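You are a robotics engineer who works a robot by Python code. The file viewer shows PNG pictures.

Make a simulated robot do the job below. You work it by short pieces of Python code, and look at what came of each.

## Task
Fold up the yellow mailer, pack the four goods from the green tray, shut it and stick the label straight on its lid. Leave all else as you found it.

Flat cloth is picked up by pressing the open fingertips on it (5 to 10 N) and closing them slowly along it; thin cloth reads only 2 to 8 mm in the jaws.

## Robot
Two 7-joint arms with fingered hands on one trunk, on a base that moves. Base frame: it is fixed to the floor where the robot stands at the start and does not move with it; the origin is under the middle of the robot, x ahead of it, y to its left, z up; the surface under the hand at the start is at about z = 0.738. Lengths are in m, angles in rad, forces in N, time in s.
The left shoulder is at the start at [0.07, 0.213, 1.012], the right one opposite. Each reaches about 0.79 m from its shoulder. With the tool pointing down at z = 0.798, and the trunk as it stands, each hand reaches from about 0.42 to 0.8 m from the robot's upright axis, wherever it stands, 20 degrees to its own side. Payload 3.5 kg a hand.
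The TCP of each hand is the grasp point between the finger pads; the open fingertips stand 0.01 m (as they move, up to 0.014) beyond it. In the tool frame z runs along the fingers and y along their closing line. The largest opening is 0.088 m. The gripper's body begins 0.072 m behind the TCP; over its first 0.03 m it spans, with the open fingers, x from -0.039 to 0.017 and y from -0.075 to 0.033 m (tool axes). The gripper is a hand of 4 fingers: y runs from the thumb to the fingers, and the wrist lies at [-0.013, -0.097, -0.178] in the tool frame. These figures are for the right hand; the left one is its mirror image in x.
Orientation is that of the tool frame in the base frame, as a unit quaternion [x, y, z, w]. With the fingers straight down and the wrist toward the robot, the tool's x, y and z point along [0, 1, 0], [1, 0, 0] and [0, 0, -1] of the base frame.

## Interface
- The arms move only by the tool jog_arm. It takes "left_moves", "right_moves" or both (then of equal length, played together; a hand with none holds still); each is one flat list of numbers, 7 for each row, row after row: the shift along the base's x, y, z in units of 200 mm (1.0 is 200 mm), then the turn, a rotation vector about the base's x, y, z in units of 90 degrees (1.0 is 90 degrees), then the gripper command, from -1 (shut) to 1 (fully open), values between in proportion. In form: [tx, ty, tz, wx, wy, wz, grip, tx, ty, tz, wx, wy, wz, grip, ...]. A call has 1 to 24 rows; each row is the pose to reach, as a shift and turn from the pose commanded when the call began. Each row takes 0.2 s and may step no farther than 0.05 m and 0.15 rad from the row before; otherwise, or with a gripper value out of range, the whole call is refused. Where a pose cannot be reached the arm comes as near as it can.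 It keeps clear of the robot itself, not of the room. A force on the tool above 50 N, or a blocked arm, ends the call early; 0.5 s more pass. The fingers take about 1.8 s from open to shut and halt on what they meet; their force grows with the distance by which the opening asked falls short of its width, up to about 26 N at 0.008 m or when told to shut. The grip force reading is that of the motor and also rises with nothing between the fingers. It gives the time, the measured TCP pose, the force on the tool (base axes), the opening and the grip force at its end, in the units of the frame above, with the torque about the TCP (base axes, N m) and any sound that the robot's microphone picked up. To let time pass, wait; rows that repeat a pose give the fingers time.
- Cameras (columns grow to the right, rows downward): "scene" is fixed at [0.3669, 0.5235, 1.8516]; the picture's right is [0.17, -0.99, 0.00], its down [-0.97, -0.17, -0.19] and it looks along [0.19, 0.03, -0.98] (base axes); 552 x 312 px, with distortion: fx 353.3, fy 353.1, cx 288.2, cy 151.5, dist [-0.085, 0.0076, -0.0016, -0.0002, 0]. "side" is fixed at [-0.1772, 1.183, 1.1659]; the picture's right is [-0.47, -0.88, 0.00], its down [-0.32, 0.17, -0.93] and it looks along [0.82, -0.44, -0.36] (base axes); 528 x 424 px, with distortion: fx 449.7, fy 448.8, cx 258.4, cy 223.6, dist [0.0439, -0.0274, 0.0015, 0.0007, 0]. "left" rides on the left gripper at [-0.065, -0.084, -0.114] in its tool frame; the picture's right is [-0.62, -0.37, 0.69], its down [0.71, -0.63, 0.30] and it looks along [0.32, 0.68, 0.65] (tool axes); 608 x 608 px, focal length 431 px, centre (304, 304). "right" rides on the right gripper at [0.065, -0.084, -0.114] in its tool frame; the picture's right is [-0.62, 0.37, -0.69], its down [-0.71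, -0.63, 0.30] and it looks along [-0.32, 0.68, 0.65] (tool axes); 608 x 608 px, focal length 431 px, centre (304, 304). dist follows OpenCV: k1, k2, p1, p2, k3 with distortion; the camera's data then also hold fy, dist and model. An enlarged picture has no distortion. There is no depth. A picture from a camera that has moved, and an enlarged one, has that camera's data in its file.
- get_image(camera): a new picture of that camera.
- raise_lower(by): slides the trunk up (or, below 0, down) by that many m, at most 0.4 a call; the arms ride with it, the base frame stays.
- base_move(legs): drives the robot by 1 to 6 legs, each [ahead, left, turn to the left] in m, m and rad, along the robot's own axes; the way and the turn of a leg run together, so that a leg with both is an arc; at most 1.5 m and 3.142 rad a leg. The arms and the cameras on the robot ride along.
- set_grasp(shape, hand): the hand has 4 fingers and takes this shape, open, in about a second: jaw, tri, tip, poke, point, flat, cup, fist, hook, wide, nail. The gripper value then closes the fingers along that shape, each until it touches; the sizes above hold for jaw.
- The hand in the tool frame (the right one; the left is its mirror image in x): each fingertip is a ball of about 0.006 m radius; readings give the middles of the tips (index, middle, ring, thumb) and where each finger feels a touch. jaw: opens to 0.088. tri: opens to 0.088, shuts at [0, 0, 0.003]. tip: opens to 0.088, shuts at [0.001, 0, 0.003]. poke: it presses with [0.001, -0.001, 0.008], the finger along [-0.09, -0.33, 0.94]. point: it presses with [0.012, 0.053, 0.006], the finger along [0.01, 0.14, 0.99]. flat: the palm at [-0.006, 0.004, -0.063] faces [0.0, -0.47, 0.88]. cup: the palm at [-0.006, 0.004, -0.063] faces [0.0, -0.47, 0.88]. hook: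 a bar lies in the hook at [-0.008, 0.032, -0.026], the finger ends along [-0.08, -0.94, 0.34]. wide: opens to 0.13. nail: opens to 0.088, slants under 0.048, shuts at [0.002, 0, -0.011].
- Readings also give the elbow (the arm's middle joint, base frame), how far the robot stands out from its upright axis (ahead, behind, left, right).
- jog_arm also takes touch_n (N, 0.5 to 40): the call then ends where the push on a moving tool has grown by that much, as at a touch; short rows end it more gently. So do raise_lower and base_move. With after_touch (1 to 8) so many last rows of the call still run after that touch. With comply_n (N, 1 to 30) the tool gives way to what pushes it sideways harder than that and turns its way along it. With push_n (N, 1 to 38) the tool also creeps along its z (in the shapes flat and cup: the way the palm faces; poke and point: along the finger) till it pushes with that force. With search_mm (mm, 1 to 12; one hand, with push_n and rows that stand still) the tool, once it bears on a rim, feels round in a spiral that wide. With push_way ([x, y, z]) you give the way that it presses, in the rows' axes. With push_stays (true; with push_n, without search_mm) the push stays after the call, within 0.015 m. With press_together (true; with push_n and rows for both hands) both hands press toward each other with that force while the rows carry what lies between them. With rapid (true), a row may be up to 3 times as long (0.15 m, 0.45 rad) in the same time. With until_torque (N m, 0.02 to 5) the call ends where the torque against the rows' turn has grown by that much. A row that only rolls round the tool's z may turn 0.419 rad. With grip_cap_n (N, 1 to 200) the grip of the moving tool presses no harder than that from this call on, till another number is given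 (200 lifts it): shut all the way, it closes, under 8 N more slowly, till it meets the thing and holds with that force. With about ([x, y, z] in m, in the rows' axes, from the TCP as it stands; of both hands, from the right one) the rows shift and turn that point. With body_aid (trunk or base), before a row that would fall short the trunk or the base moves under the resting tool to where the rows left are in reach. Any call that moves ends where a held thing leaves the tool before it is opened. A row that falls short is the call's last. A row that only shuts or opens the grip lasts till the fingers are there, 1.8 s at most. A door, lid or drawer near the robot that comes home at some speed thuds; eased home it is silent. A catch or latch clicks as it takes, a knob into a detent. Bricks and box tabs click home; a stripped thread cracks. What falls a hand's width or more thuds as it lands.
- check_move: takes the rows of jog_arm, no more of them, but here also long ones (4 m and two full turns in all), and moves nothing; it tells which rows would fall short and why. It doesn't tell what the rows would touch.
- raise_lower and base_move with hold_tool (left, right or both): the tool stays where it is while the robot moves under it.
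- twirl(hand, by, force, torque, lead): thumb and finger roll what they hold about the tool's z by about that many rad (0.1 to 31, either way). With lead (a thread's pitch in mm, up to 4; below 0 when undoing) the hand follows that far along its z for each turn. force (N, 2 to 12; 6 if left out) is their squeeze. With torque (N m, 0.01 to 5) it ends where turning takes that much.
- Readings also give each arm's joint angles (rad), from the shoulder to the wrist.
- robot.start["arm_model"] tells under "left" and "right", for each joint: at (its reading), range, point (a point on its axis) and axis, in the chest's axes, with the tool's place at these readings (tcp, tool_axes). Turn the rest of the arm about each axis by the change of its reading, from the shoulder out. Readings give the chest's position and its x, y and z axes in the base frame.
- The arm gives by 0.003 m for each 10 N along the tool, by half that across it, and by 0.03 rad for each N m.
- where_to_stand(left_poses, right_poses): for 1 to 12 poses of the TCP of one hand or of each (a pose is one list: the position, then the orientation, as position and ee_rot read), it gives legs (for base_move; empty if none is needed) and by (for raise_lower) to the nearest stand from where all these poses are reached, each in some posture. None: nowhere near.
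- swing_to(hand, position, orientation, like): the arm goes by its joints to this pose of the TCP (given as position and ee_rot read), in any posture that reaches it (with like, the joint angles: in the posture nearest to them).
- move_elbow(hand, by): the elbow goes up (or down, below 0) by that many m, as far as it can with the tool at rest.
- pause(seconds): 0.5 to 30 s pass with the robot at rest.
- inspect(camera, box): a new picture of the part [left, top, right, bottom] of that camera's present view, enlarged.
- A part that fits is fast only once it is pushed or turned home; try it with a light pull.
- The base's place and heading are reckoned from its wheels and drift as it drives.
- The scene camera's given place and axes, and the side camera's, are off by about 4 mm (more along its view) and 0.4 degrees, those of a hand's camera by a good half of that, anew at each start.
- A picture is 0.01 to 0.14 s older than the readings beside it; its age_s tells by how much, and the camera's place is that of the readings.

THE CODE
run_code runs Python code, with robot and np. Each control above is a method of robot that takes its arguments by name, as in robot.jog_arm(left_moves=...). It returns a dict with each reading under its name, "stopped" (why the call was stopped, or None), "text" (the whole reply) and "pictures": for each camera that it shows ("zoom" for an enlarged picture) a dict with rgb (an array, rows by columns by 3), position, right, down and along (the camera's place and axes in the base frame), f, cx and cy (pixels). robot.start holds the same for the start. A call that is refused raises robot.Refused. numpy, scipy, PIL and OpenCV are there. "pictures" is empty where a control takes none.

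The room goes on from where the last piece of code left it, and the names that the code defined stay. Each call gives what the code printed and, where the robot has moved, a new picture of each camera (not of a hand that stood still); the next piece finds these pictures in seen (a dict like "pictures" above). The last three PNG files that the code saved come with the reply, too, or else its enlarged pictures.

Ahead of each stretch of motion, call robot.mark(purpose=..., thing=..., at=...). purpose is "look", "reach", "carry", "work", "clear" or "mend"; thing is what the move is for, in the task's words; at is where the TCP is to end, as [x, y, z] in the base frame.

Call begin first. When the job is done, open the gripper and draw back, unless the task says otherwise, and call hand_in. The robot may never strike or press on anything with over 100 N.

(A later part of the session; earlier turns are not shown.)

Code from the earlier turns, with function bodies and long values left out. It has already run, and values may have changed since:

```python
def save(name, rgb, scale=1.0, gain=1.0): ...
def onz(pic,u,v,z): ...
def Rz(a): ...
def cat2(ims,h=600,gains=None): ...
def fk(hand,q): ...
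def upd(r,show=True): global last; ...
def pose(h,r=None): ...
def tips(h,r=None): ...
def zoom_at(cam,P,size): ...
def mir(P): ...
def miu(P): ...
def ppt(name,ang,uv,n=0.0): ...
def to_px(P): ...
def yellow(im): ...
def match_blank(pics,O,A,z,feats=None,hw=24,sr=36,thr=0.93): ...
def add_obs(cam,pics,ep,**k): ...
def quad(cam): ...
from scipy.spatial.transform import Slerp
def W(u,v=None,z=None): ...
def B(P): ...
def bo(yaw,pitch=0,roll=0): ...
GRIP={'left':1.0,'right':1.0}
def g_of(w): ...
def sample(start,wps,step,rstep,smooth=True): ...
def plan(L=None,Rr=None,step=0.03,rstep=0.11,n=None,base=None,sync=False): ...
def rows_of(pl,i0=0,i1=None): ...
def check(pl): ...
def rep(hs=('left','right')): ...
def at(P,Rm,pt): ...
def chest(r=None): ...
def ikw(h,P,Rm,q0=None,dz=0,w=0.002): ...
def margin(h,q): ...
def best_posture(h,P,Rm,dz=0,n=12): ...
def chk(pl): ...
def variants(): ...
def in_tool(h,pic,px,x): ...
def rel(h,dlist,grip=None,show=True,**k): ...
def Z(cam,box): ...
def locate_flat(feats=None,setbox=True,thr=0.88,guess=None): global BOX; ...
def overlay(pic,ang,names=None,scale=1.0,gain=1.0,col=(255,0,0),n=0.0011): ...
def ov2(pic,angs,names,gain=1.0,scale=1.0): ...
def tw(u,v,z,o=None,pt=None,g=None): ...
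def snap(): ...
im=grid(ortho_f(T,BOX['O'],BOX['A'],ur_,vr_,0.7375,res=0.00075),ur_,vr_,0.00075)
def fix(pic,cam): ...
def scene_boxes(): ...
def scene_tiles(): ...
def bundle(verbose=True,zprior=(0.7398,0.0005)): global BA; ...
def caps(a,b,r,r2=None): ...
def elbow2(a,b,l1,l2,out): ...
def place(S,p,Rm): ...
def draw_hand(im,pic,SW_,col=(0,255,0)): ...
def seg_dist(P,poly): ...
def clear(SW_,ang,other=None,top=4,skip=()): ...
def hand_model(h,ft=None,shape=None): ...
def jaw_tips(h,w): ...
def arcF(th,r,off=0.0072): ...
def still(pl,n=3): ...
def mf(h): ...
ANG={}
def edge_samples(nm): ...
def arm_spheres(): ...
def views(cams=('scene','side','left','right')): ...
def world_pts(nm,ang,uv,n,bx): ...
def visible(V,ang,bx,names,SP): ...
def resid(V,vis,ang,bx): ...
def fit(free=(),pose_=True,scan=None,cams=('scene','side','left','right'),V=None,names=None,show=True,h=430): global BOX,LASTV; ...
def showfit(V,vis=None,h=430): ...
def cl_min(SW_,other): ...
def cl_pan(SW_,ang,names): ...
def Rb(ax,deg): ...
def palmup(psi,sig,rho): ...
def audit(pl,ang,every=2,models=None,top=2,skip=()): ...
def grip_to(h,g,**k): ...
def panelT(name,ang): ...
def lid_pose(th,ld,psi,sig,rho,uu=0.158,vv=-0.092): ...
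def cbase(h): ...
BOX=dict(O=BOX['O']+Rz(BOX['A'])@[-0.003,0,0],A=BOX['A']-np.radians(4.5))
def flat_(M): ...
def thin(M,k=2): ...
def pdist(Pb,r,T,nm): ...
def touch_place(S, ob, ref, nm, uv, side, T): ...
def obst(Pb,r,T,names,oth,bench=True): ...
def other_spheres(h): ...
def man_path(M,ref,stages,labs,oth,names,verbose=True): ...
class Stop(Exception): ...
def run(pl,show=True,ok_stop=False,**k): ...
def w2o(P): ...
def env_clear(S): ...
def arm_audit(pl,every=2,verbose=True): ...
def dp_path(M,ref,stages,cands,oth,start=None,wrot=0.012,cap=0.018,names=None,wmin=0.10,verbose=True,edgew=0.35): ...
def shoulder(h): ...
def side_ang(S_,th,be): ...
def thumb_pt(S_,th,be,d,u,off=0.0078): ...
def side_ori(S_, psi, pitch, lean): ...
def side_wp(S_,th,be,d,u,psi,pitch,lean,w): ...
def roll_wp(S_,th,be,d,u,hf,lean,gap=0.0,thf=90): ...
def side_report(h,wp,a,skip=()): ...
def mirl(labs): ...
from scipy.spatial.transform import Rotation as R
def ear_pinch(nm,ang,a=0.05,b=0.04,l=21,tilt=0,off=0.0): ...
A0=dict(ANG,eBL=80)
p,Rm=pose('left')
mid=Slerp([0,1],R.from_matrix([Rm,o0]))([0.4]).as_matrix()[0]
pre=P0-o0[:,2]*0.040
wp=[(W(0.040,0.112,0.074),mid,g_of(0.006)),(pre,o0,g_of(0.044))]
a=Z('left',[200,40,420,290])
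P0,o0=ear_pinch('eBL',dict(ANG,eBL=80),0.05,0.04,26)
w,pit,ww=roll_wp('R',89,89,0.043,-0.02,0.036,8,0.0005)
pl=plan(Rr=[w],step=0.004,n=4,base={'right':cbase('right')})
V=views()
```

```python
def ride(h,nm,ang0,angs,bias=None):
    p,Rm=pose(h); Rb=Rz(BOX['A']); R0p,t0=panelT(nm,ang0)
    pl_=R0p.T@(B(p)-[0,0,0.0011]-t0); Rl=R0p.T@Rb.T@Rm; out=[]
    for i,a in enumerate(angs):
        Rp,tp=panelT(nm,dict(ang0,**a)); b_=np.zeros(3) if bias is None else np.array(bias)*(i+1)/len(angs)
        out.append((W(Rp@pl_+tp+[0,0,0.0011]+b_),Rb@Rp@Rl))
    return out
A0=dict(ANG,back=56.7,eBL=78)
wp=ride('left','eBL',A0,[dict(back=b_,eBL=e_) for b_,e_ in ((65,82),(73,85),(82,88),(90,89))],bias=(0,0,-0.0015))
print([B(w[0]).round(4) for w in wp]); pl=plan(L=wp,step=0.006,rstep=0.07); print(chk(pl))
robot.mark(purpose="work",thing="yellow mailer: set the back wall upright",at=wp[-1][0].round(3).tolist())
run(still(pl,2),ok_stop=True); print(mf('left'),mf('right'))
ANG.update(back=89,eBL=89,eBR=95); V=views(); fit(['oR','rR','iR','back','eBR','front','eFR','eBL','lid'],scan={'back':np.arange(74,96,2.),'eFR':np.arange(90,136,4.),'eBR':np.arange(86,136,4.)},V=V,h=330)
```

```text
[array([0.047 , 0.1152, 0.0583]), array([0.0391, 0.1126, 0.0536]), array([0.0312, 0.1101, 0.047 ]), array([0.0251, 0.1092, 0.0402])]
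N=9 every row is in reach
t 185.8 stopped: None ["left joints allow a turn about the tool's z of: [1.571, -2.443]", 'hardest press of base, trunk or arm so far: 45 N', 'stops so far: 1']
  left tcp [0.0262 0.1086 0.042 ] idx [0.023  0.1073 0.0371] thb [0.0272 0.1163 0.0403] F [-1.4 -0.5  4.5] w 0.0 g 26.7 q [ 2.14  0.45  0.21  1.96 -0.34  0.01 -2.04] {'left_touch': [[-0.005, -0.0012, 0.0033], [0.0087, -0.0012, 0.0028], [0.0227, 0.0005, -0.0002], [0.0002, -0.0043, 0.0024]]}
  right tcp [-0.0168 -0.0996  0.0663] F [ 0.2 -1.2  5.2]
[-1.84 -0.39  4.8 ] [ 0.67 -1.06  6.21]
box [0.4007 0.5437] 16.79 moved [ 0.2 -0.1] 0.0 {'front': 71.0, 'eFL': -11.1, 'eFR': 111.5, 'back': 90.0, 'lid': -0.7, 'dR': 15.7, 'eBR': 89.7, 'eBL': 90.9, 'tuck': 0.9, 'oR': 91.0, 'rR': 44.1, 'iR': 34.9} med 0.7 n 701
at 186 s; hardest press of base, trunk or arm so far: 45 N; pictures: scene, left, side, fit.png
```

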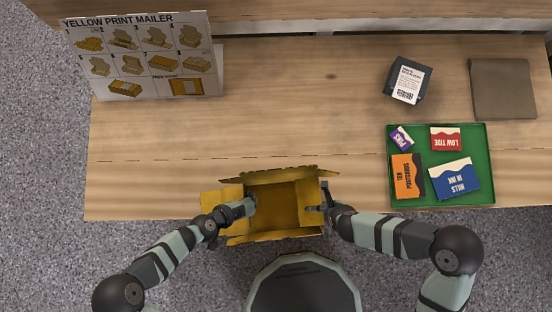

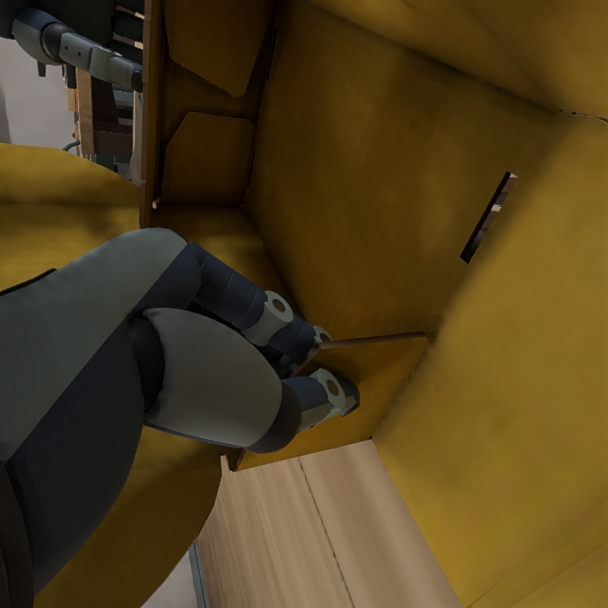

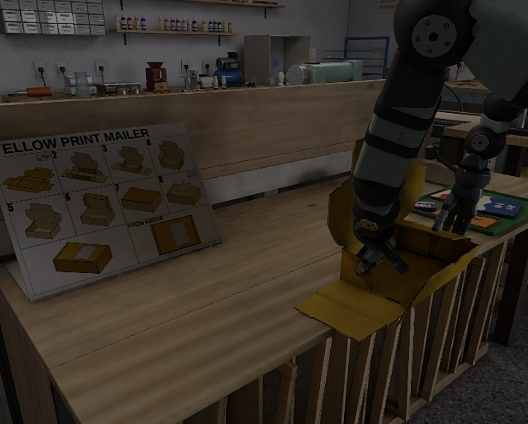

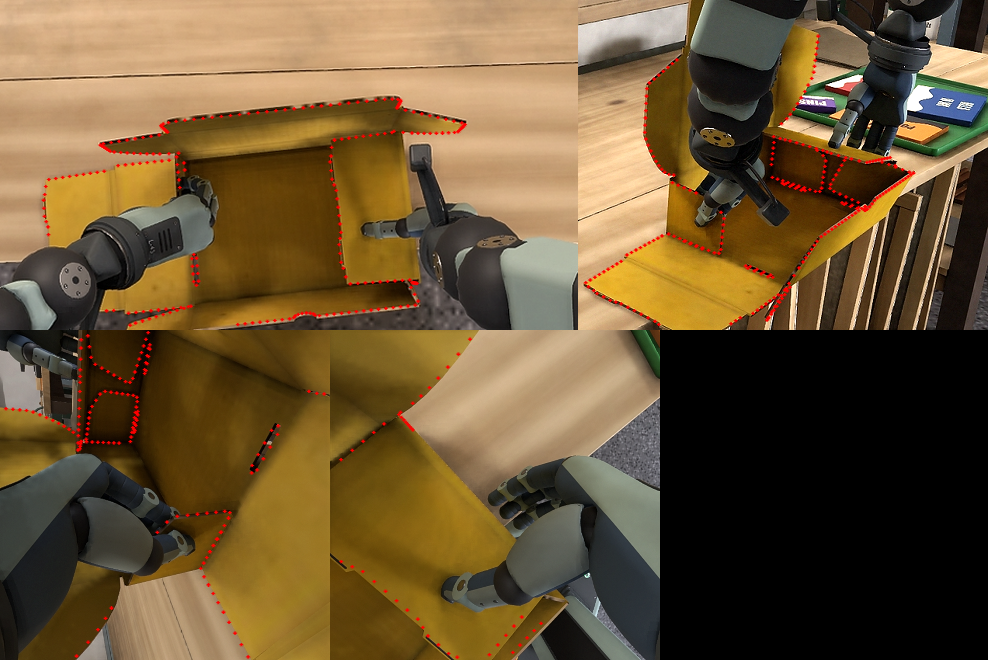

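```python
ROLL2=[(91,105,.045,.034,9,0),(91,120,.045,.03,10,0),(91,138,.045,.027,10,0),(90,158,.044,.022,10,0),(90,178,.043,.022,10,0)]
wO=[roll_wp('R',th,be,d,-0.02,hf,lean,gap)[0] for th,be,d,hf,lean,gap in ROLL2]
for w,(th,be,*_) in zip(wO,ROLL2):
    print(be,B(w[0]).round(3),round((w[2]+1)*0.044,3),side_report('right',w,dict(ANG,oR=th,rR=be/2,iR=be/2,front=88,eFR=91),skip=('eFR','eBR')))
pl=plan(Rr=wO[:3],step=0.006,rstep=0.08,base={'right':cbase('right')}); s=chk(pl); print(s)
if 'short' not in s:
    robot.mark(purpose="work",thing="yellow mailer: roll the right inner wall down",at=wO[-1][0].round(3).tolist())
    r=run(still(pl,2),touch_n=10,ok_stop=True); print(mf('right'),mf('left'),B(tips('right')).round(4))
    ANG.update(rR=65,iR=68,front=85,eFR=95); V=views(); fit(['oR','rR','iR','back','front','eFR'],scan={'front':np.arange(68,94,2.),'iR':np.arange(20,90,4.),'eFR':np.arange(86,136,4.)},V=V,h=330)
```

```text
105 [-0.018 -0.092  0.055] 0.057 thumb/iR 1 index/oR 1 middle/oR 1 ring/oR 2 index/rR 26 middle/base 27 | env 28 bench
120 [-0.018 -0.093  0.047] 0.051 thumb/iR 1 index/oR 1 middle/oR 1 ring/oR 2 middle/base 23 ring/base 23 | env 24 bench
138 [-0.019 -0.096  0.039] 0.041 thumb/iR 1 index/oR 1 middle/oR 1 ring/oR 2 palm/rR 19 palm/oR 19 | env 21 bench
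158 [-0.02  -0.103  0.031] 0.028 index/oR 0 middle/oR 0 thumb/iR 1 ring/oR 1 middle/base 15 thumb/rR 15 | env 16 bench
178 [-0.02  -0.109  0.028] 0.013 index/oR 0 middle/oR 0 thumb/iR 1 ring/oR 1 thumb/rR 6 index/iR 9 | env 16 bench
N=6 every row is in reach
t 187.2 stopped: stopped in row 5 (right hand): the force on the tool changed by as much as was asked; the commanded pose now lies on the row's line, as far along as the tool got ["right joints allow a turn about the tool's z of: [2.094, -1.222]", 'hardest press of base, trunk or arm so far: 45 N', 'stops so far: 1', "stopped in row 5 (right hand): the force on the tool changed by as much as was asked; the commanded pose now lies on the row's line, as far along as the tool got"]
  left tcp [0.0261 0.1105 0.0409] F [ 1.1 -0.5  0. ]
  right tcp [-0.0169 -0.0927  0.0585] idx [-0.0088 -0.1177  0.0413] thb [-0.0188 -0.0646  0.0701] F [1.1 0.6 1.6] w 0.0507 g 4.9 q [ 2.19  0.04  0.72  1.99  0.8  -0.17  1.81] {'right_touch': [[0.0057, 0.0271, 0.0058], [-0.0085, 0.0279, 0.0066], [-0.0232, 0.0262, 0.0028], [0.0002, -0.0267, 0.0072]]}
None None [[-0.0088 -0.1177  0.0413]
 [-0.0223 -0.1193  0.039 ]
 [-0.0376 -0.1188  0.0401]
 [-0.0188 -0.0646  0.0701]]
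box [0.4021 0.5453] 17.08 moved [1.8 1.1] 0.29 {'front': 84.6, 'eFL': -11.1, 'eFR': 86.0, 'back': 90.5, 'lid': -0.7, 'dR': 15.7, 'eBR': 89.7, 'eBL': 90.9, 'tuck': 0.9, 'oR': 90.6, 'rR': 64.4, 'iR': 39.6} med 0.63 n 642
at 187 s; hardest press of base, trunk or arm so far: 45 N; pictures: scene, right, side, fit.png
```

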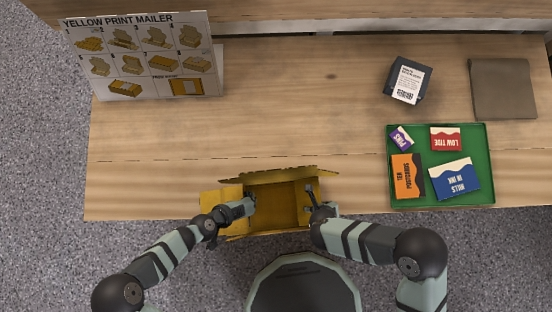

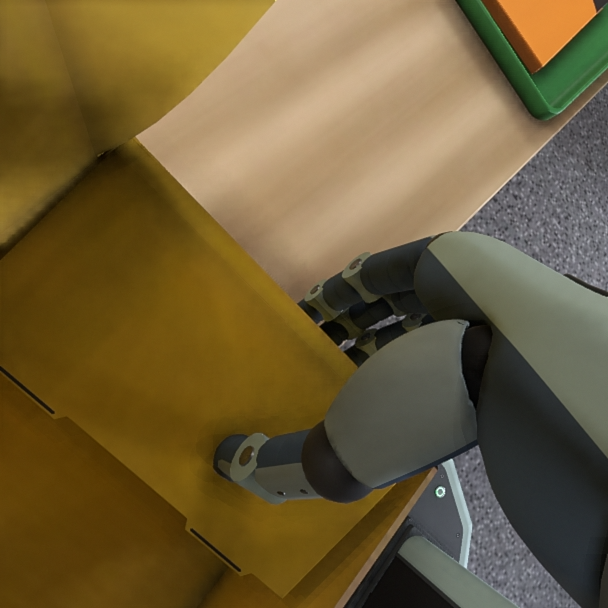

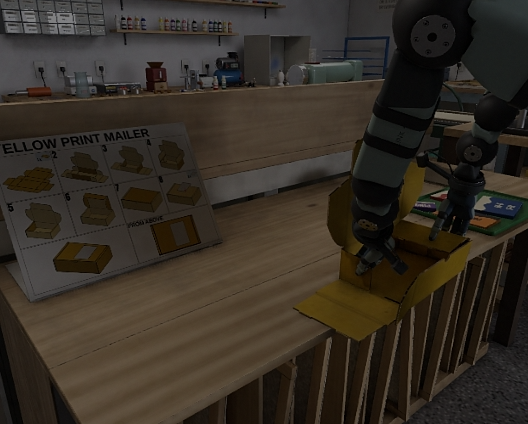

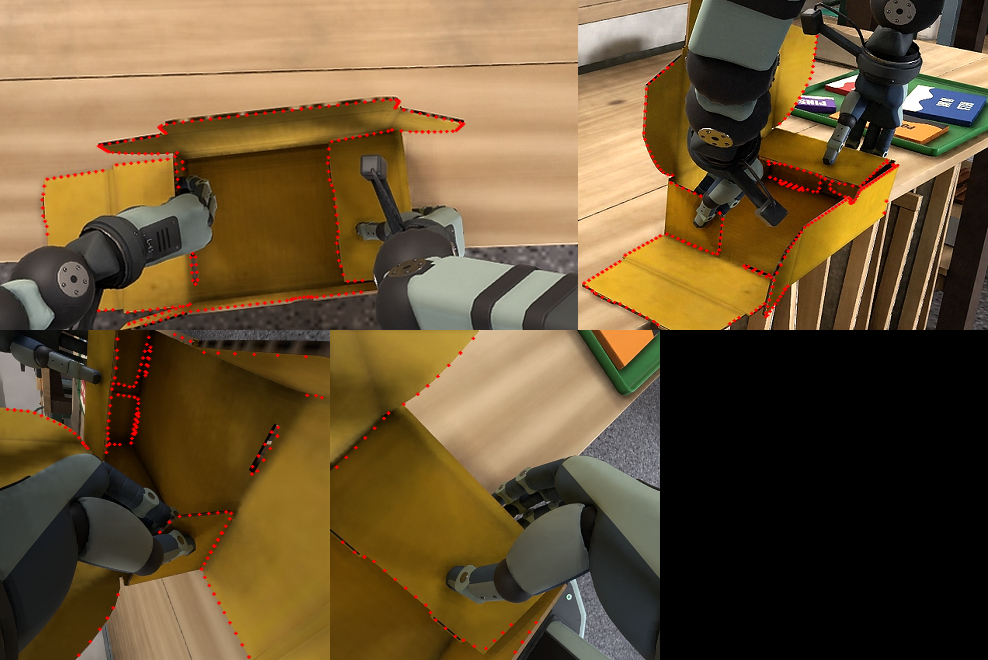

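```python
ROLL2=[(90.5,120,.045,.031,10,0),(90.5,138,.045,.027,10,0),(90,156,.044,.023,10,0),(90,170,.043,.022,10,0)]
wO=[roll_wp('R',th,be,d,-0.02,hf,lean,gap)[0] for th,be,d,hf,lean,gap in ROLL2]
pl=plan(Rr=wO,step=0.006,rstep=0.08); s=chk(pl); print(s)
if 'short' not in s:
    r=run(still(pl,2),touch_n=12,ok_stop=True); print(mf('right'),mf('left'),B(tips('right')).round(4))
    ANG.update(rR=85,iR=82,front=88,eFR=90); V=views(); fit(['oR','rR','iR','back','front'],scan={'front':np.arange(80,94,2.),'iR':np.arange(40,94,4.)},V=V,h=330)
```

```text
N=6 every row is in reach
t 189.6 stopped: None ["right joints allow a turn about the tool's z of: [2.094, -1.396]", 'hardest press of base, trunk or arm so far: 45 N', 'stops so far: 1']
  left tcp [0.0246 0.1083 0.0415] F [-1.2 -2.2  0.7]
  right tcp [-0.0191 -0.1071  0.0294] idx [-0.0135 -0.1228  0.0248] thb [-0.0179 -0.0903  0.0311] F [0.4 2.7 1.3] w 0.027 g 11.9 q [ 2.1  -0.22  0.67  1.82  0.97 -0.29  1.88] {'right_touch': [[0.0047, 0.0108, 0.0027], [-0.0081, 0.0122, 0.0029], [-0.0225, 0.0111, 0.0027], [0.0007, -0.0126, 0.0014]]}
[0.7  2.67 1.53] [-0.7  -1.59  1.57] [[-0.0135 -0.1228  0.0248]
 [-0.0265 -0.1235  0.022 ]
 [-0.0406 -0.1226  0.0211]
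 [-0.0179 -0.0903  0.0311]]
box [0.4038 0.5433] 17.81 moved [ 1.  -2.5] 0.73 {'front': 86.5, 'eFL': -11.1, 'eFR': 90.0, 'back': 90.4, 'lid': -0.7, 'dR': 15.7, 'eBR': 89.7, 'eBL': 90.9, 'tuck': 0.9, 'oR': 102.2, 'rR': 88.6, 'iR': 74.3} med 0.65 n 572
at 190 s; hardest press of base, trunk or arm so far: 45 N; pictures: scene, right, side, fit.png
```

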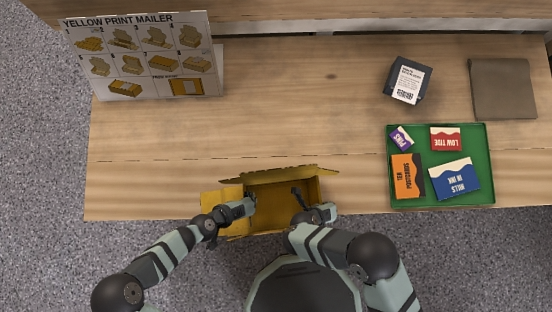

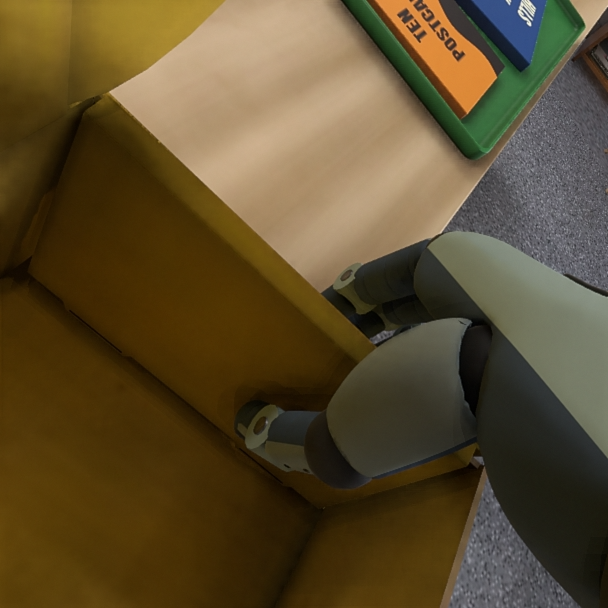

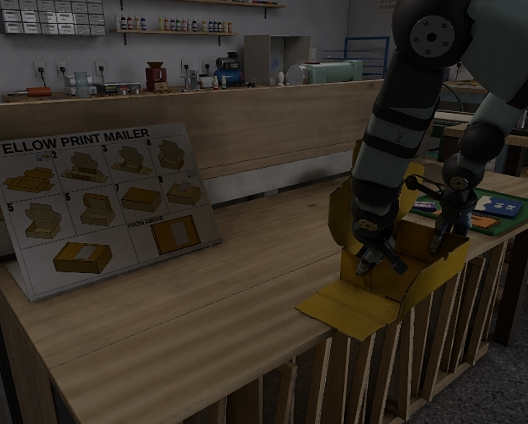

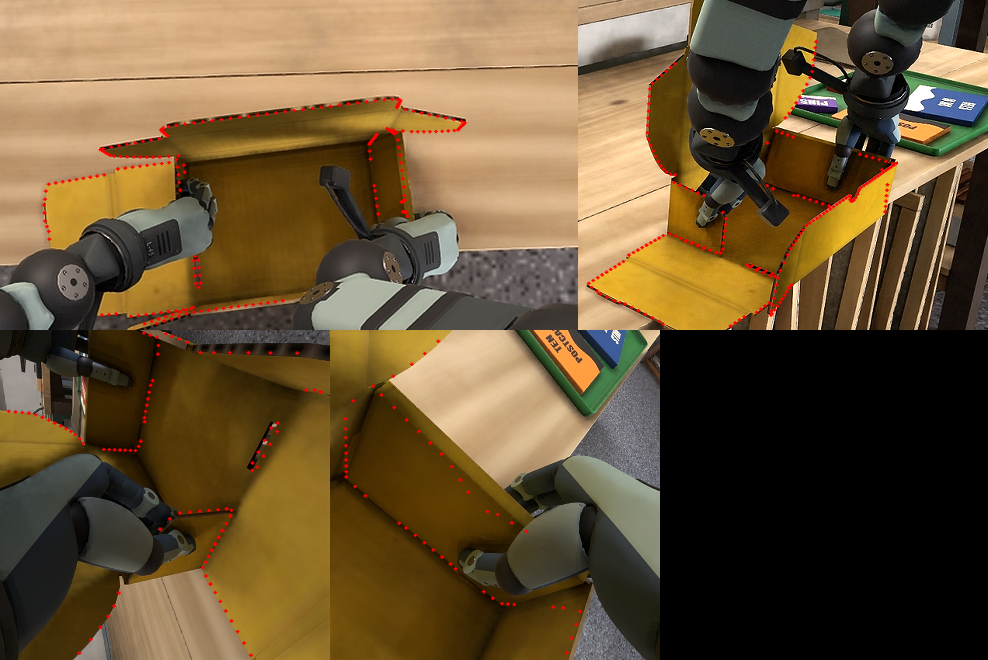

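```python
ANG.update(oR=90,rR=86,iR=82)
fit(['rR','iR','back','front'],V=V,show=False,names=['base','front','back','lid','dL','dR','tuck','oL','iL','eFL','eBL','iR'])
w,pit,ww=roll_wp('R',90,180,.043,-0.02,.024,10,0); print(B(w[0]),pit,ww)
pl=plan(Rr=[(w[0],w[1],g_of(0.006))],n=4)
r=run(still(pl,1),ok_stop=True); print(r['text'][-900:])
r=grip_to('right',-1); print(r['text'][-900:]); print(B(tips('right')).round(4))
```

```text
box [0.4044 0.5435] 17.91 moved [0.6 0.1] 0.11 {'front': 86.2, 'eFL': -11.1, 'eFR': 90.0, 'back': 90.6, 'lid': -0.7, 'dR': 15.7, 'eBR': 89.7, 'eBL': 90.9, 'tuck': 0.9, 'oR': 90.0, 'rR': 101.9, 'iR': 56.5} med 0.6 n 532
[-0.0204 -0.1099  0.029 ] -4.533791145984508 0.010771253808255731
t 191.1 stopped: None ["right joints allow a turn about the tool's z of: [2.094, -0.698]", 'hardest press of base, trunk or arm so far: 45 N', 'stops so far: 1']
  left tcp [0.0244 0.11   0.0416] F [-1.8 -3.4  1.5]
  right tcp [-0.0229 -0.1082  0.0289] idx [-0.0171 -0.122   0.0253] thb [-0.0218 -0.092   0.0282] F [0.3 6.7 4.6] w 0.0201 g 24.3 q [ 2.04 -0.28  0.71  1.73  1.15 -0.33  1.84] {'right_touch': [[0.0058, 0.0112, 0.0035], [-0.0089, 0.0103, 0.0032], [-0.0234, 0.0105, 0.0022], [0.001, -0.0126, 0.0025]]}
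.082, -0.056]
right_contact_force: [-1.8, 6.5, 4.6]
right_torque: [0.18, 0.02, 0.08]
right_gripper_width: 0.0201
right_grasp_force: 24.3
right_shape: jaw
right_fingertips: [[0.0051, 0.0141, 0.0034], [-0.0095, 0.015, 0.0035], [-0.0237, 0.0139, 0.0002], [0.0008, -0.0161, 0.0022]]
right_touch: [[0.0058, 0.0112, 0.0035], [-0.0089, 0.0103, 0.0032], [-0.0234, 0.0105, 0.0022], [0.001, -0.0126, 0.0025]]
right_joint angles: [2.037, -0.279, 0.709, 1.733, 1.15, -0.33, 1.841]
right_elbow: [0.3172, 0.3711, 1.1783]
right joints allow a turn about the tool's z of: [2.094, -0.698]
trunk travel left (down, up): [-0.635, 0.205]
robot x, y, heading: [-0.0322, 0.3753, 0.322]
stands out: [0.521, 0.265, 0.407, 0.277]
chest position: [-0.0286, 0.377, 1.0712]
chest axes: [[0.9483, 0.3173, -0.0026], [-0.3173, 0.9483, -0.0015], [0.002, 0.0023, 1.0]]
hardest press of base, trunk or arm so far: 45 N
stops so far: 1
t 191.6 stopped: None ["right joints allow a turn about the tool's z of: [2.094, -0.698]", 'hardest press of base, trunk or arm so far: 45 N', 'stops so far: 1']
  left tcp [0.0244 0.11   0.0416] F [-1.3 -3.5  1. ]
  right tcp [-0.0229 -0.1082  0.029 ] idx [-0.0161 -0.1219  0.0261] thb [-0.022  -0.092   0.0283] F [0.9 5.6 4.3] w 0.0187 g 26.0 q [ 2.04 -0.28  0.71  1.74  1.15 -0.33  1.84] {'right_touch': [[0.006, 0.0109, 0.0029], [-0.0083, 0.011, 0.003], [-0.023, 0.01, 0.0016], [0.0011, -0.0113, 0.0028]]}
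-0.9, 5.6, 4.3]
right_mean force: [-0.95, 6.03, 4.88]
right_torque: [0.15, 0.01, 0.05]
right_gripper_width: 0.0187
right_grasp_force: 26.0
right_shape: jaw
right_fingertips: [[0.0062, 0.014, 0.0029], [-0.0094, 0.0143, 0.0018], [-0.0237, 0.0139, 0.0002], [0.0008, -0.0161, 0.0022]]
right_touch: [[0.006, 0.0109, 0.0029], [-0.0083, 0.011, 0.003], [-0.023, 0.01, 0.0016], [0.0011, -0.0113, 0.0028]]
right_joint angles: [2.039, -0.281, 0.707, 1.735, 1.152, -0.328, 1.841]
right_elbow: [0.3198, 0.3736, 1.1782]
right joints allow a turn about the tool's z of: [2.094, -0.698]
trunk travel left (down, up): [-0.635, 0.205]
robot x, y, heading: [-0.0322, 0.3753, 0.322]
stands out: [0.521, 0.265, 0.407, 0.277]
chest position: [-0.0287, 0.378, 1.0718]
chest axes: [[0.9483, 0.3173, -0.0026], [-0.3173, 0.9483, -0.0016], [0.0019, 0.0023, 1.0]]
hardest press of base, trunk or arm so far: 45 N
stops so far: 1
[[-0.0161 -0.1219  0.0261]
 [-0.0316 -0.1223  0.0244]
 [-0.046  -0.1221  0.0234]
 [-0.022  -0.092   0.0283]]
at 192 s; hardest press of base, trunk or arm so far: 45 N; pictures: scene, right, side
```

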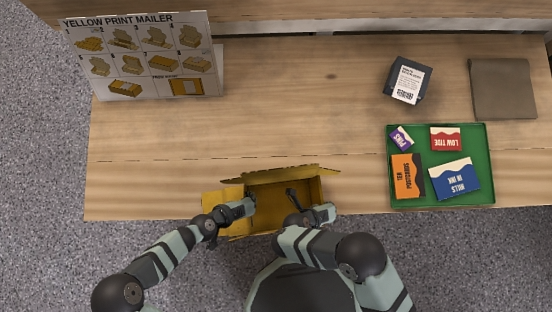

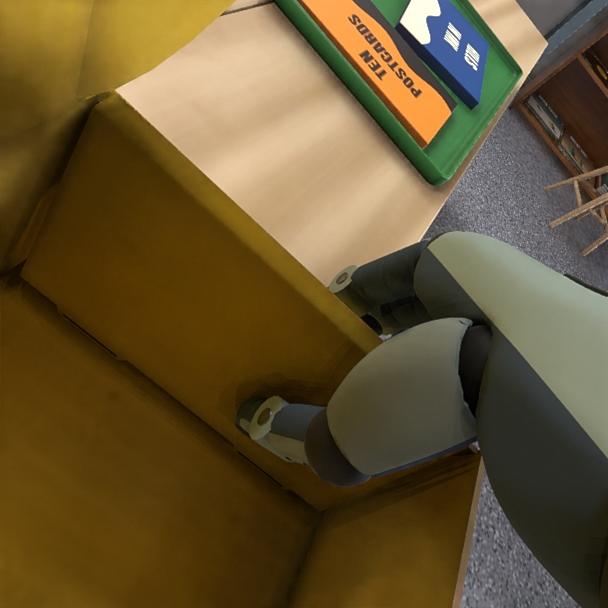

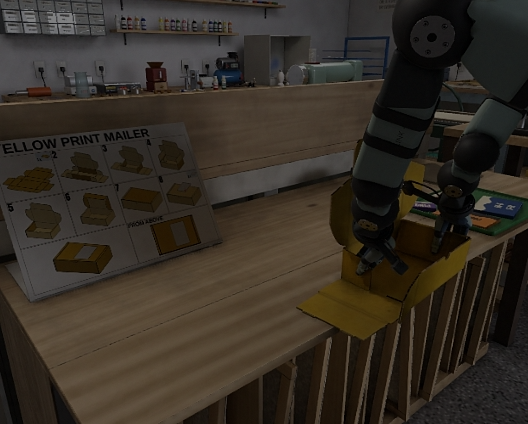

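```python
V=views(); fit(['back','front'],V=V,show=False,names=['base','front','back','lid','dL','dR','tuck','oL','iL','eFL','eBL'])
a=Z('right',[0,220,200,420]); b=Z('right',[170,360,370,560]); c=Z('left',[60,0,310,250]); d=Z('side',[400,200,490,290])
im=np.vstack([cat2([a['rgb'],b['rgb']],560,gains=[2.6,2.6]),cat2([c['rgb'],d['rgb']],560,gains=[2.6,4])])
save('a.png',im); print(B(tips('right')).round(4))
```

```text
box [0.4052 0.5398] 18.07 moved [-0.4 -3.8] 0.16 {'front': 86.4, 'eFL': -11.1, 'eFR': 90.0, 'back': 90.4, 'lid': -0.7, 'dR': 15.7, 'eBR': 89.7, 'eBL': 90.9, 'tuck': 0.9, 'oR': 90.0, 'rR': 101.9, 'iR': 56.5} med 0.55 n 430
Traceback (most recent call last):
  File "code98", line 3, in <module>
    im=np.vstack([cat2([a['rgb'],b['rgb']],560,gains=[2.6,2.6]),cat2([c['rgb'],d['rgb']],560,gains=[2.6,4])])
ValueError: all the input array dimensions except for the concatenation axis must match exactly, but along dimension 1, the array at index 0 has size 1120 and the array at index 1 has size 1255
at 192 s; hardest press of base, trunk or arm so far: 45 N; pictures: 567_zoom.png, 568_zoom.png, 569_zoom.png
```

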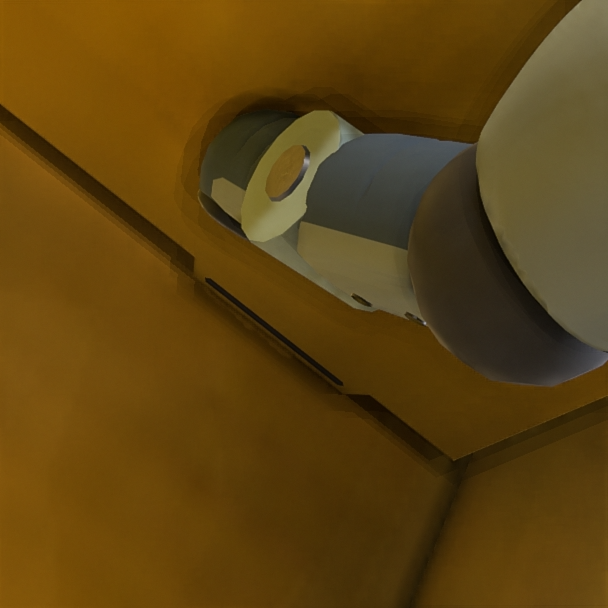

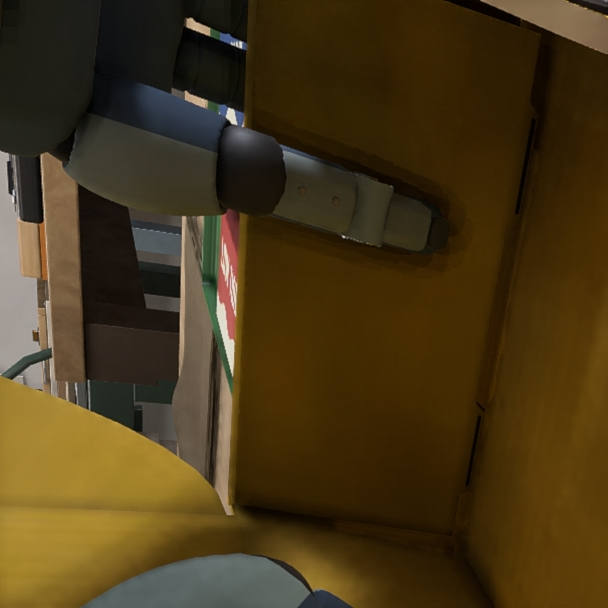

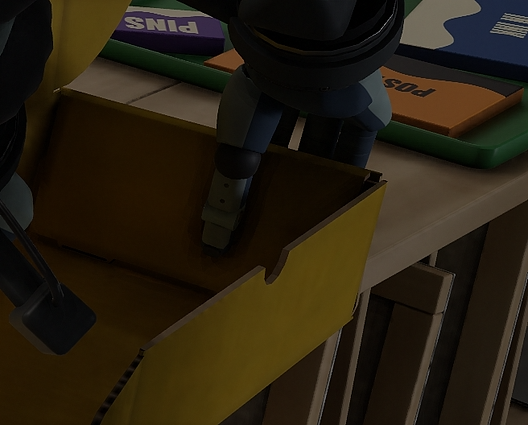

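```python
def tri(obs):
    A_=np.zeros((3,3)); b_=np.zeros(3)
    for pic,(x,y) in obs:
        o=np.array(pic['position']); d=onz(pic,x,y,0.70)-o
        if d@np.array(pic['along'])<0: d=-d
        d/=np.linalg.norm(d); M=np.eye(3)-np.outer(d,d); A_+=M; b_+=M@o
    return np.linalg.solve(A_,b_)
e=Z('right',[0,60,330,390])
ANG.update(oR=91,rR=95,iR=71)
nm_=['base','oR','rR','iR']
save('a.png',cat2([overlay(e,ANG,nm_,gain=2.5),overlay(c,ANG,nm_,gain=2.5)],700))
save('b.png',cat2([a['rgb'],b['rgb']],700,gains=[3,3]))
```

```text
at 192 s; hardest press of base, trunk or arm so far: 45 N; pictures: a.png, b.png
```

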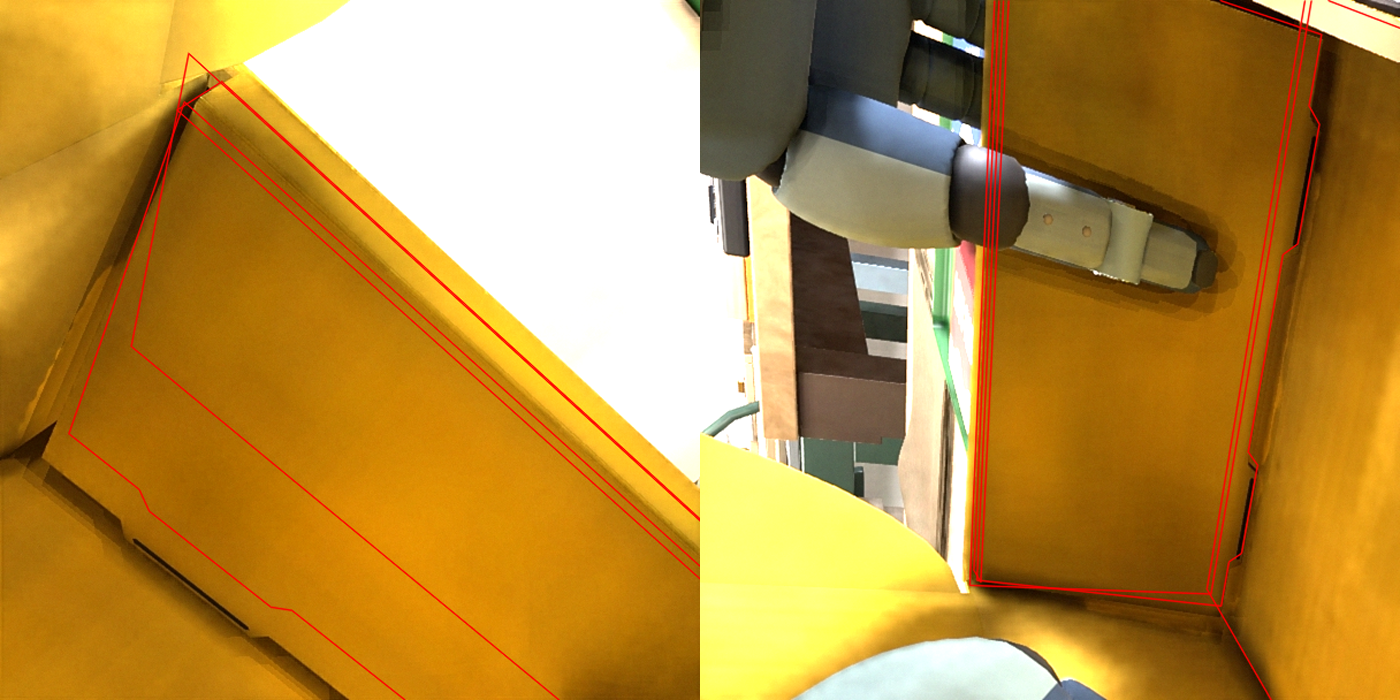

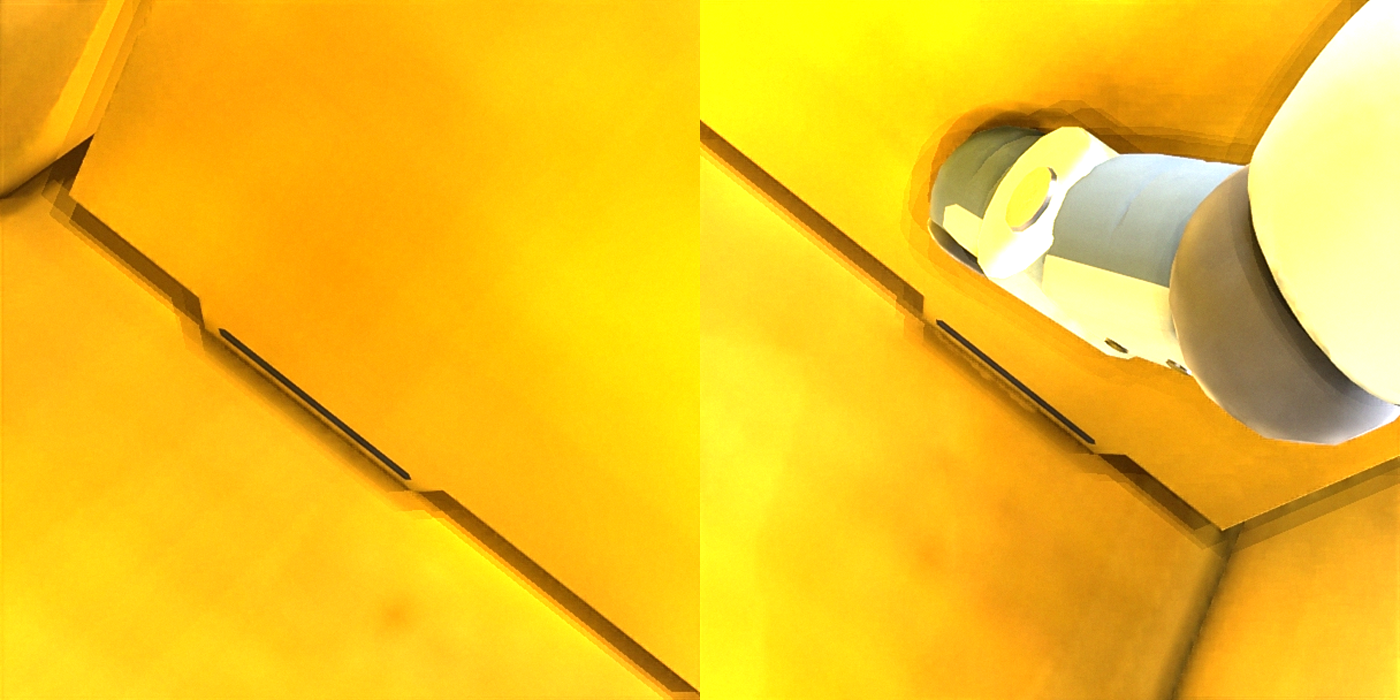

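```python
e2=Z('right',[0,200,150,350]); c2=Z('left',[200,150,290,240]); e3=Z('right',[60,60,160,160]); c3=Z('left',[120,160,200,240])
save('a.png',cat2([e2['rgb'],c2['rgb']],608,gains=[2,2.4])); save('b.png',cat2([e3['rgb'],c3['rgb']],608,gains=[1.6,2.2]))
print(e2['rgb'].shape,c2['rgb'].shape)
```

```text
(608, 608, 3) (608, 608, 3)
at 192 s; hardest press of base, trunk or arm so far: 45 N; pictures: a.png, b.png
```

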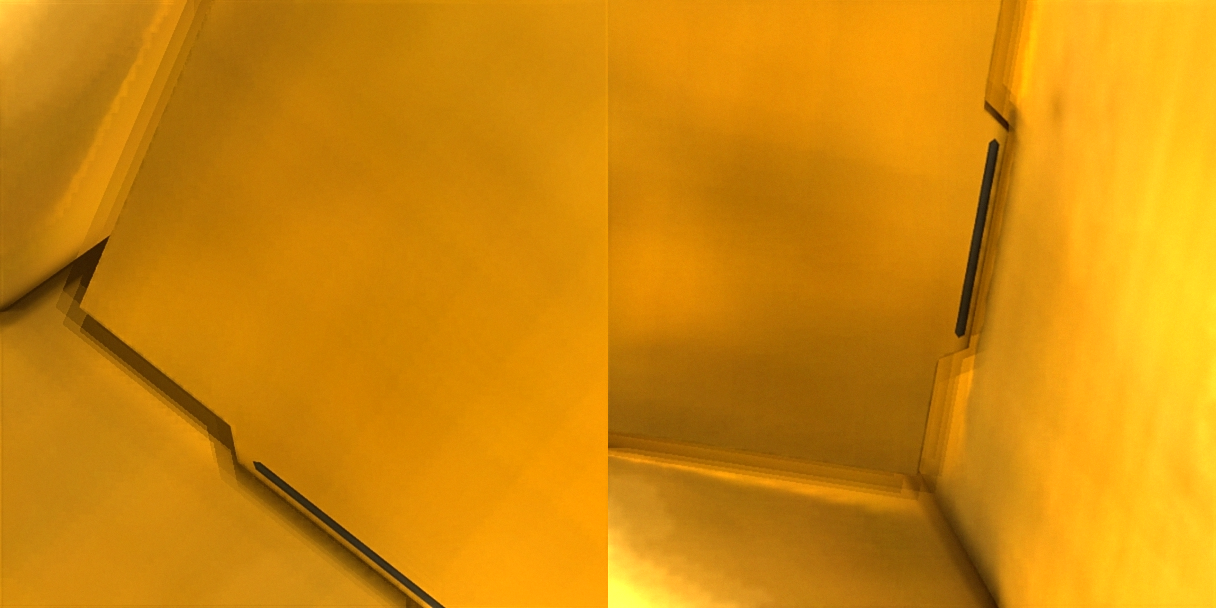

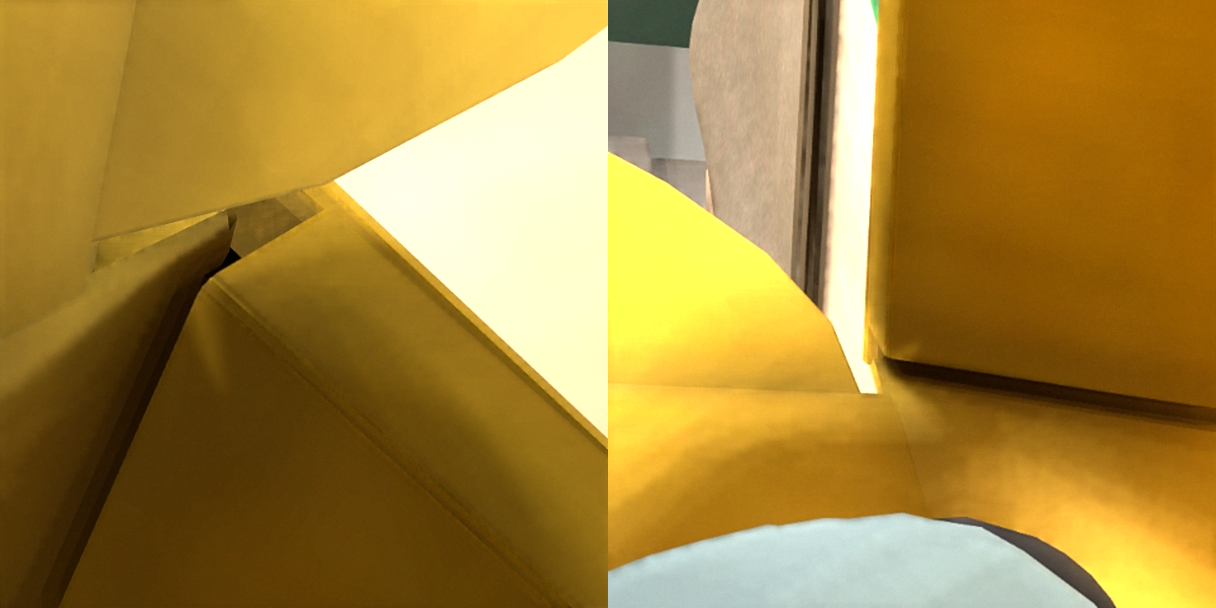

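```python
def rayd(pic,x,y):
    d=np.array(pic['along'])+(x-pic['cx'])/pic['f']*np.array(pic['right'])+(y-pic['cy'])/pic['f']*np.array(pic['down']); return d/np.linalg.norm(d)
def tri(obs):
    A_=np.zeros((3,3)); b_=np.zeros(3)
    for pic,(x,y) in obs:
        o=np.array(pic['position']); d=rayd(pic,x,y); M=np.eye(3)-np.outer(d,d); A_+=M; b_+=M@o
    P=np.linalg.solve(A_,b_); e=max(np.linalg.norm(np.cross(P-np.array(pic['position']),rayd(pic,*xy))) for pic,xy in obs)
    return P,e
for nm,o in {'bottom corner':[(e2,(80,305)),(c2,(919-608,472))],'tab root':[(e2,(229,426)),(c2,(938-608,358))],'rod end':[(e2,(255,462)),(c2,(960-608,336))],'top corner':[(e3,(203,286)),(c3,(890-608,358))],'rim outer':[(e3,(335,203)),(c3,(869-608,326))]}.items():
    P,e=tri(o); print(nm,B(P).round(4),round(e,4))
print(last['right_fingertips'],last['right_touch'])
```

```text
bottom corner [ 0.0676 -0.0847  0.0071] 0.0004
tab root [ 0.0531 -0.0842  0.0075] 0.0005
rod end [ 0.05   -0.0838  0.0056] 0.0006
top corner [ 0.0707 -0.1063  0.0698] 0.0007
rim outer [ 0.0708 -0.1137  0.0708] 0.0008
[[0.0062, 0.014, 0.0029], [-0.0094, 0.0143, 0.0018], [-0.0237, 0.0139, 0.0002], [0.0008, -0.0161, 0.0022]] [[0.006, 0.0109, 0.0029], [-0.0083, 0.011, 0.003], [-0.023, 0.01, 0.0016], [0.0011, -0.0113, 0.0028]]
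at 192 s; hardest press of base, trunk or arm so far: 45 N; pictures: none, as the robot has not moved
```

```python
def turn_about(h,Pw,axis_box,deg,n=4,shift=(0,0,0),grip=None,**k):
    p,Rm=cbase(h); ax=Rz(BOX['A'])@np.array(axis_box,float); rows=[]; g=GRIP[h] if grip is None else grip
    for i in range(1,n+1):
        Rr=R.from_rotvec(ax*np.radians(deg)*i/n); d=Rr.apply(p-Pw)+Pw-p+Rz(BOX['A'])@np.array(shift)*i/n
        rows+=list(d/0.2)+list(Rr.as_rotvec()/(np.pi/2))+[g]
    rows+=rows[-7:]*2
    r=robot.jog_arm(**{h+'_moves':[float(x) for x in rows]},**k); upd(r,False); GRIP[h]=g; rep([h]); return r
def sounds(r): return [l for l in r['text'].split('\n') if 'sound' in l.lower() or 'click' in l.lower() or 'thud' in l.lower()]
robot.mark(purpose="work",thing="yellow mailer: press the right inner wall's tabs into their slots",at=pose('right')[0].round(3).tolist())
r=turn_about('right',tips('right')[1],(1,0,0),10,n=4); print(sounds(r),B(tips('right')).round(4),mf('right'))
```

```text
t 192.9 stopped: None ["right joints allow a turn about the tool's z of: [2.094, -1.396]", 'hardest press of base, trunk or arm so far: 45 N', 'stops so far: 1']
  left tcp [0.024  0.1138 0.042 ] F [-1.4 -3.4  1.2]
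  right tcp [-0.0225 -0.1064  0.0305] idx [-0.0164 -0.1177  0.0266] thb [-0.0212 -0.0933  0.0319] F [2.2 2.9 1.3] w 0.0165 g 26.1 q [ 2.07 -0.12  0.74  1.85  1.04 -0.23  1.85] {'right_touch': [[0.0056, 0.0089, 0.0036], [-0.0084, 0.009, 0.0025], [-0.023, 0.0088, 0.0007], [0.0014, -0.0098, 0.0013]]}
[] [[-0.0164 -0.1177  0.0266]
 [-0.0312 -0.1176  0.0236]
 [-0.0453 -0.1174  0.024 ]
 [-0.0212 -0.0933  0.0319]] [1.68 3.13 1.22]
at 193 s; hardest press of base, trunk or arm so far: 45 N; pictures: scene, right, side
```

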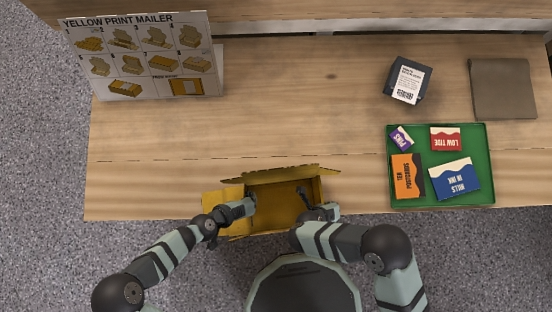

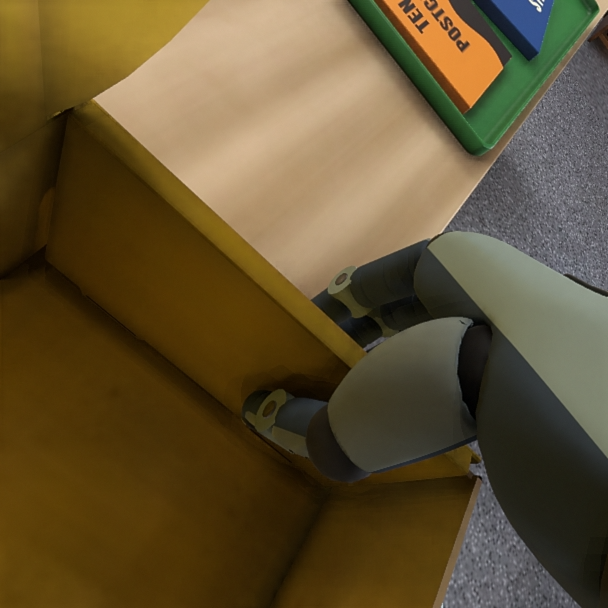

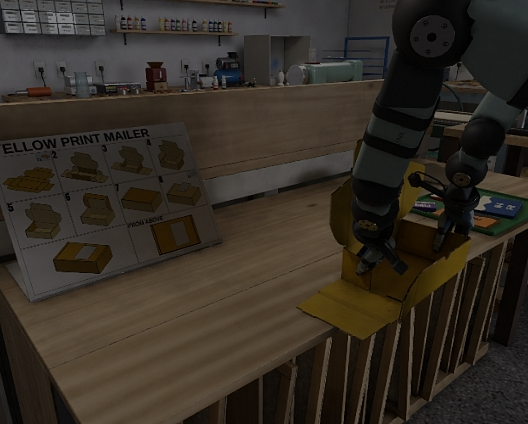

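```python
V=views(); fit(['back','front'],V=V,show=False,names=['base','front','back','lid','dL','dR','tuck','oL','iL','eFL','eBL'])
e2=Z('right',[20,200,170,350]); c2=Z('left',[200,150,290,240]); e3=Z('right',[40,60,140,160]); c3=Z('left',[120,160,200,240])
save('a.png',cat2([e2['rgb'],c2['rgb']],608,gains=[2,2.4])); save('b.png',cat2([e3['rgb'],c3['rgb']],608,gains=[1.6,2.2])); print(B(tips('right')).round(4))
```

```text
box [0.4042 0.5415] 17.66 moved [-0.4  1.9] -0.42 {'front': 86.5, 'eFL': -11.1, 'eFR': 90.0, 'back': 90.3, 'lid': -0.7, 'dR': 15.7, 'eBR': 89.7, 'eBL': 90.9, 'tuck': 0.9, 'oR': 91.0, 'rR': 95.0, 'iR': 71.0} med 0.58 n 440
[[-0.0151 -0.1198  0.0266]
 [-0.0299 -0.1198  0.0236]
 [-0.044  -0.1196  0.024 ]
 [-0.0201 -0.0954  0.0319]]
at 194 s; hardest press of base, trunk or arm so far: 45 N; pictures: a.png, b.png
```

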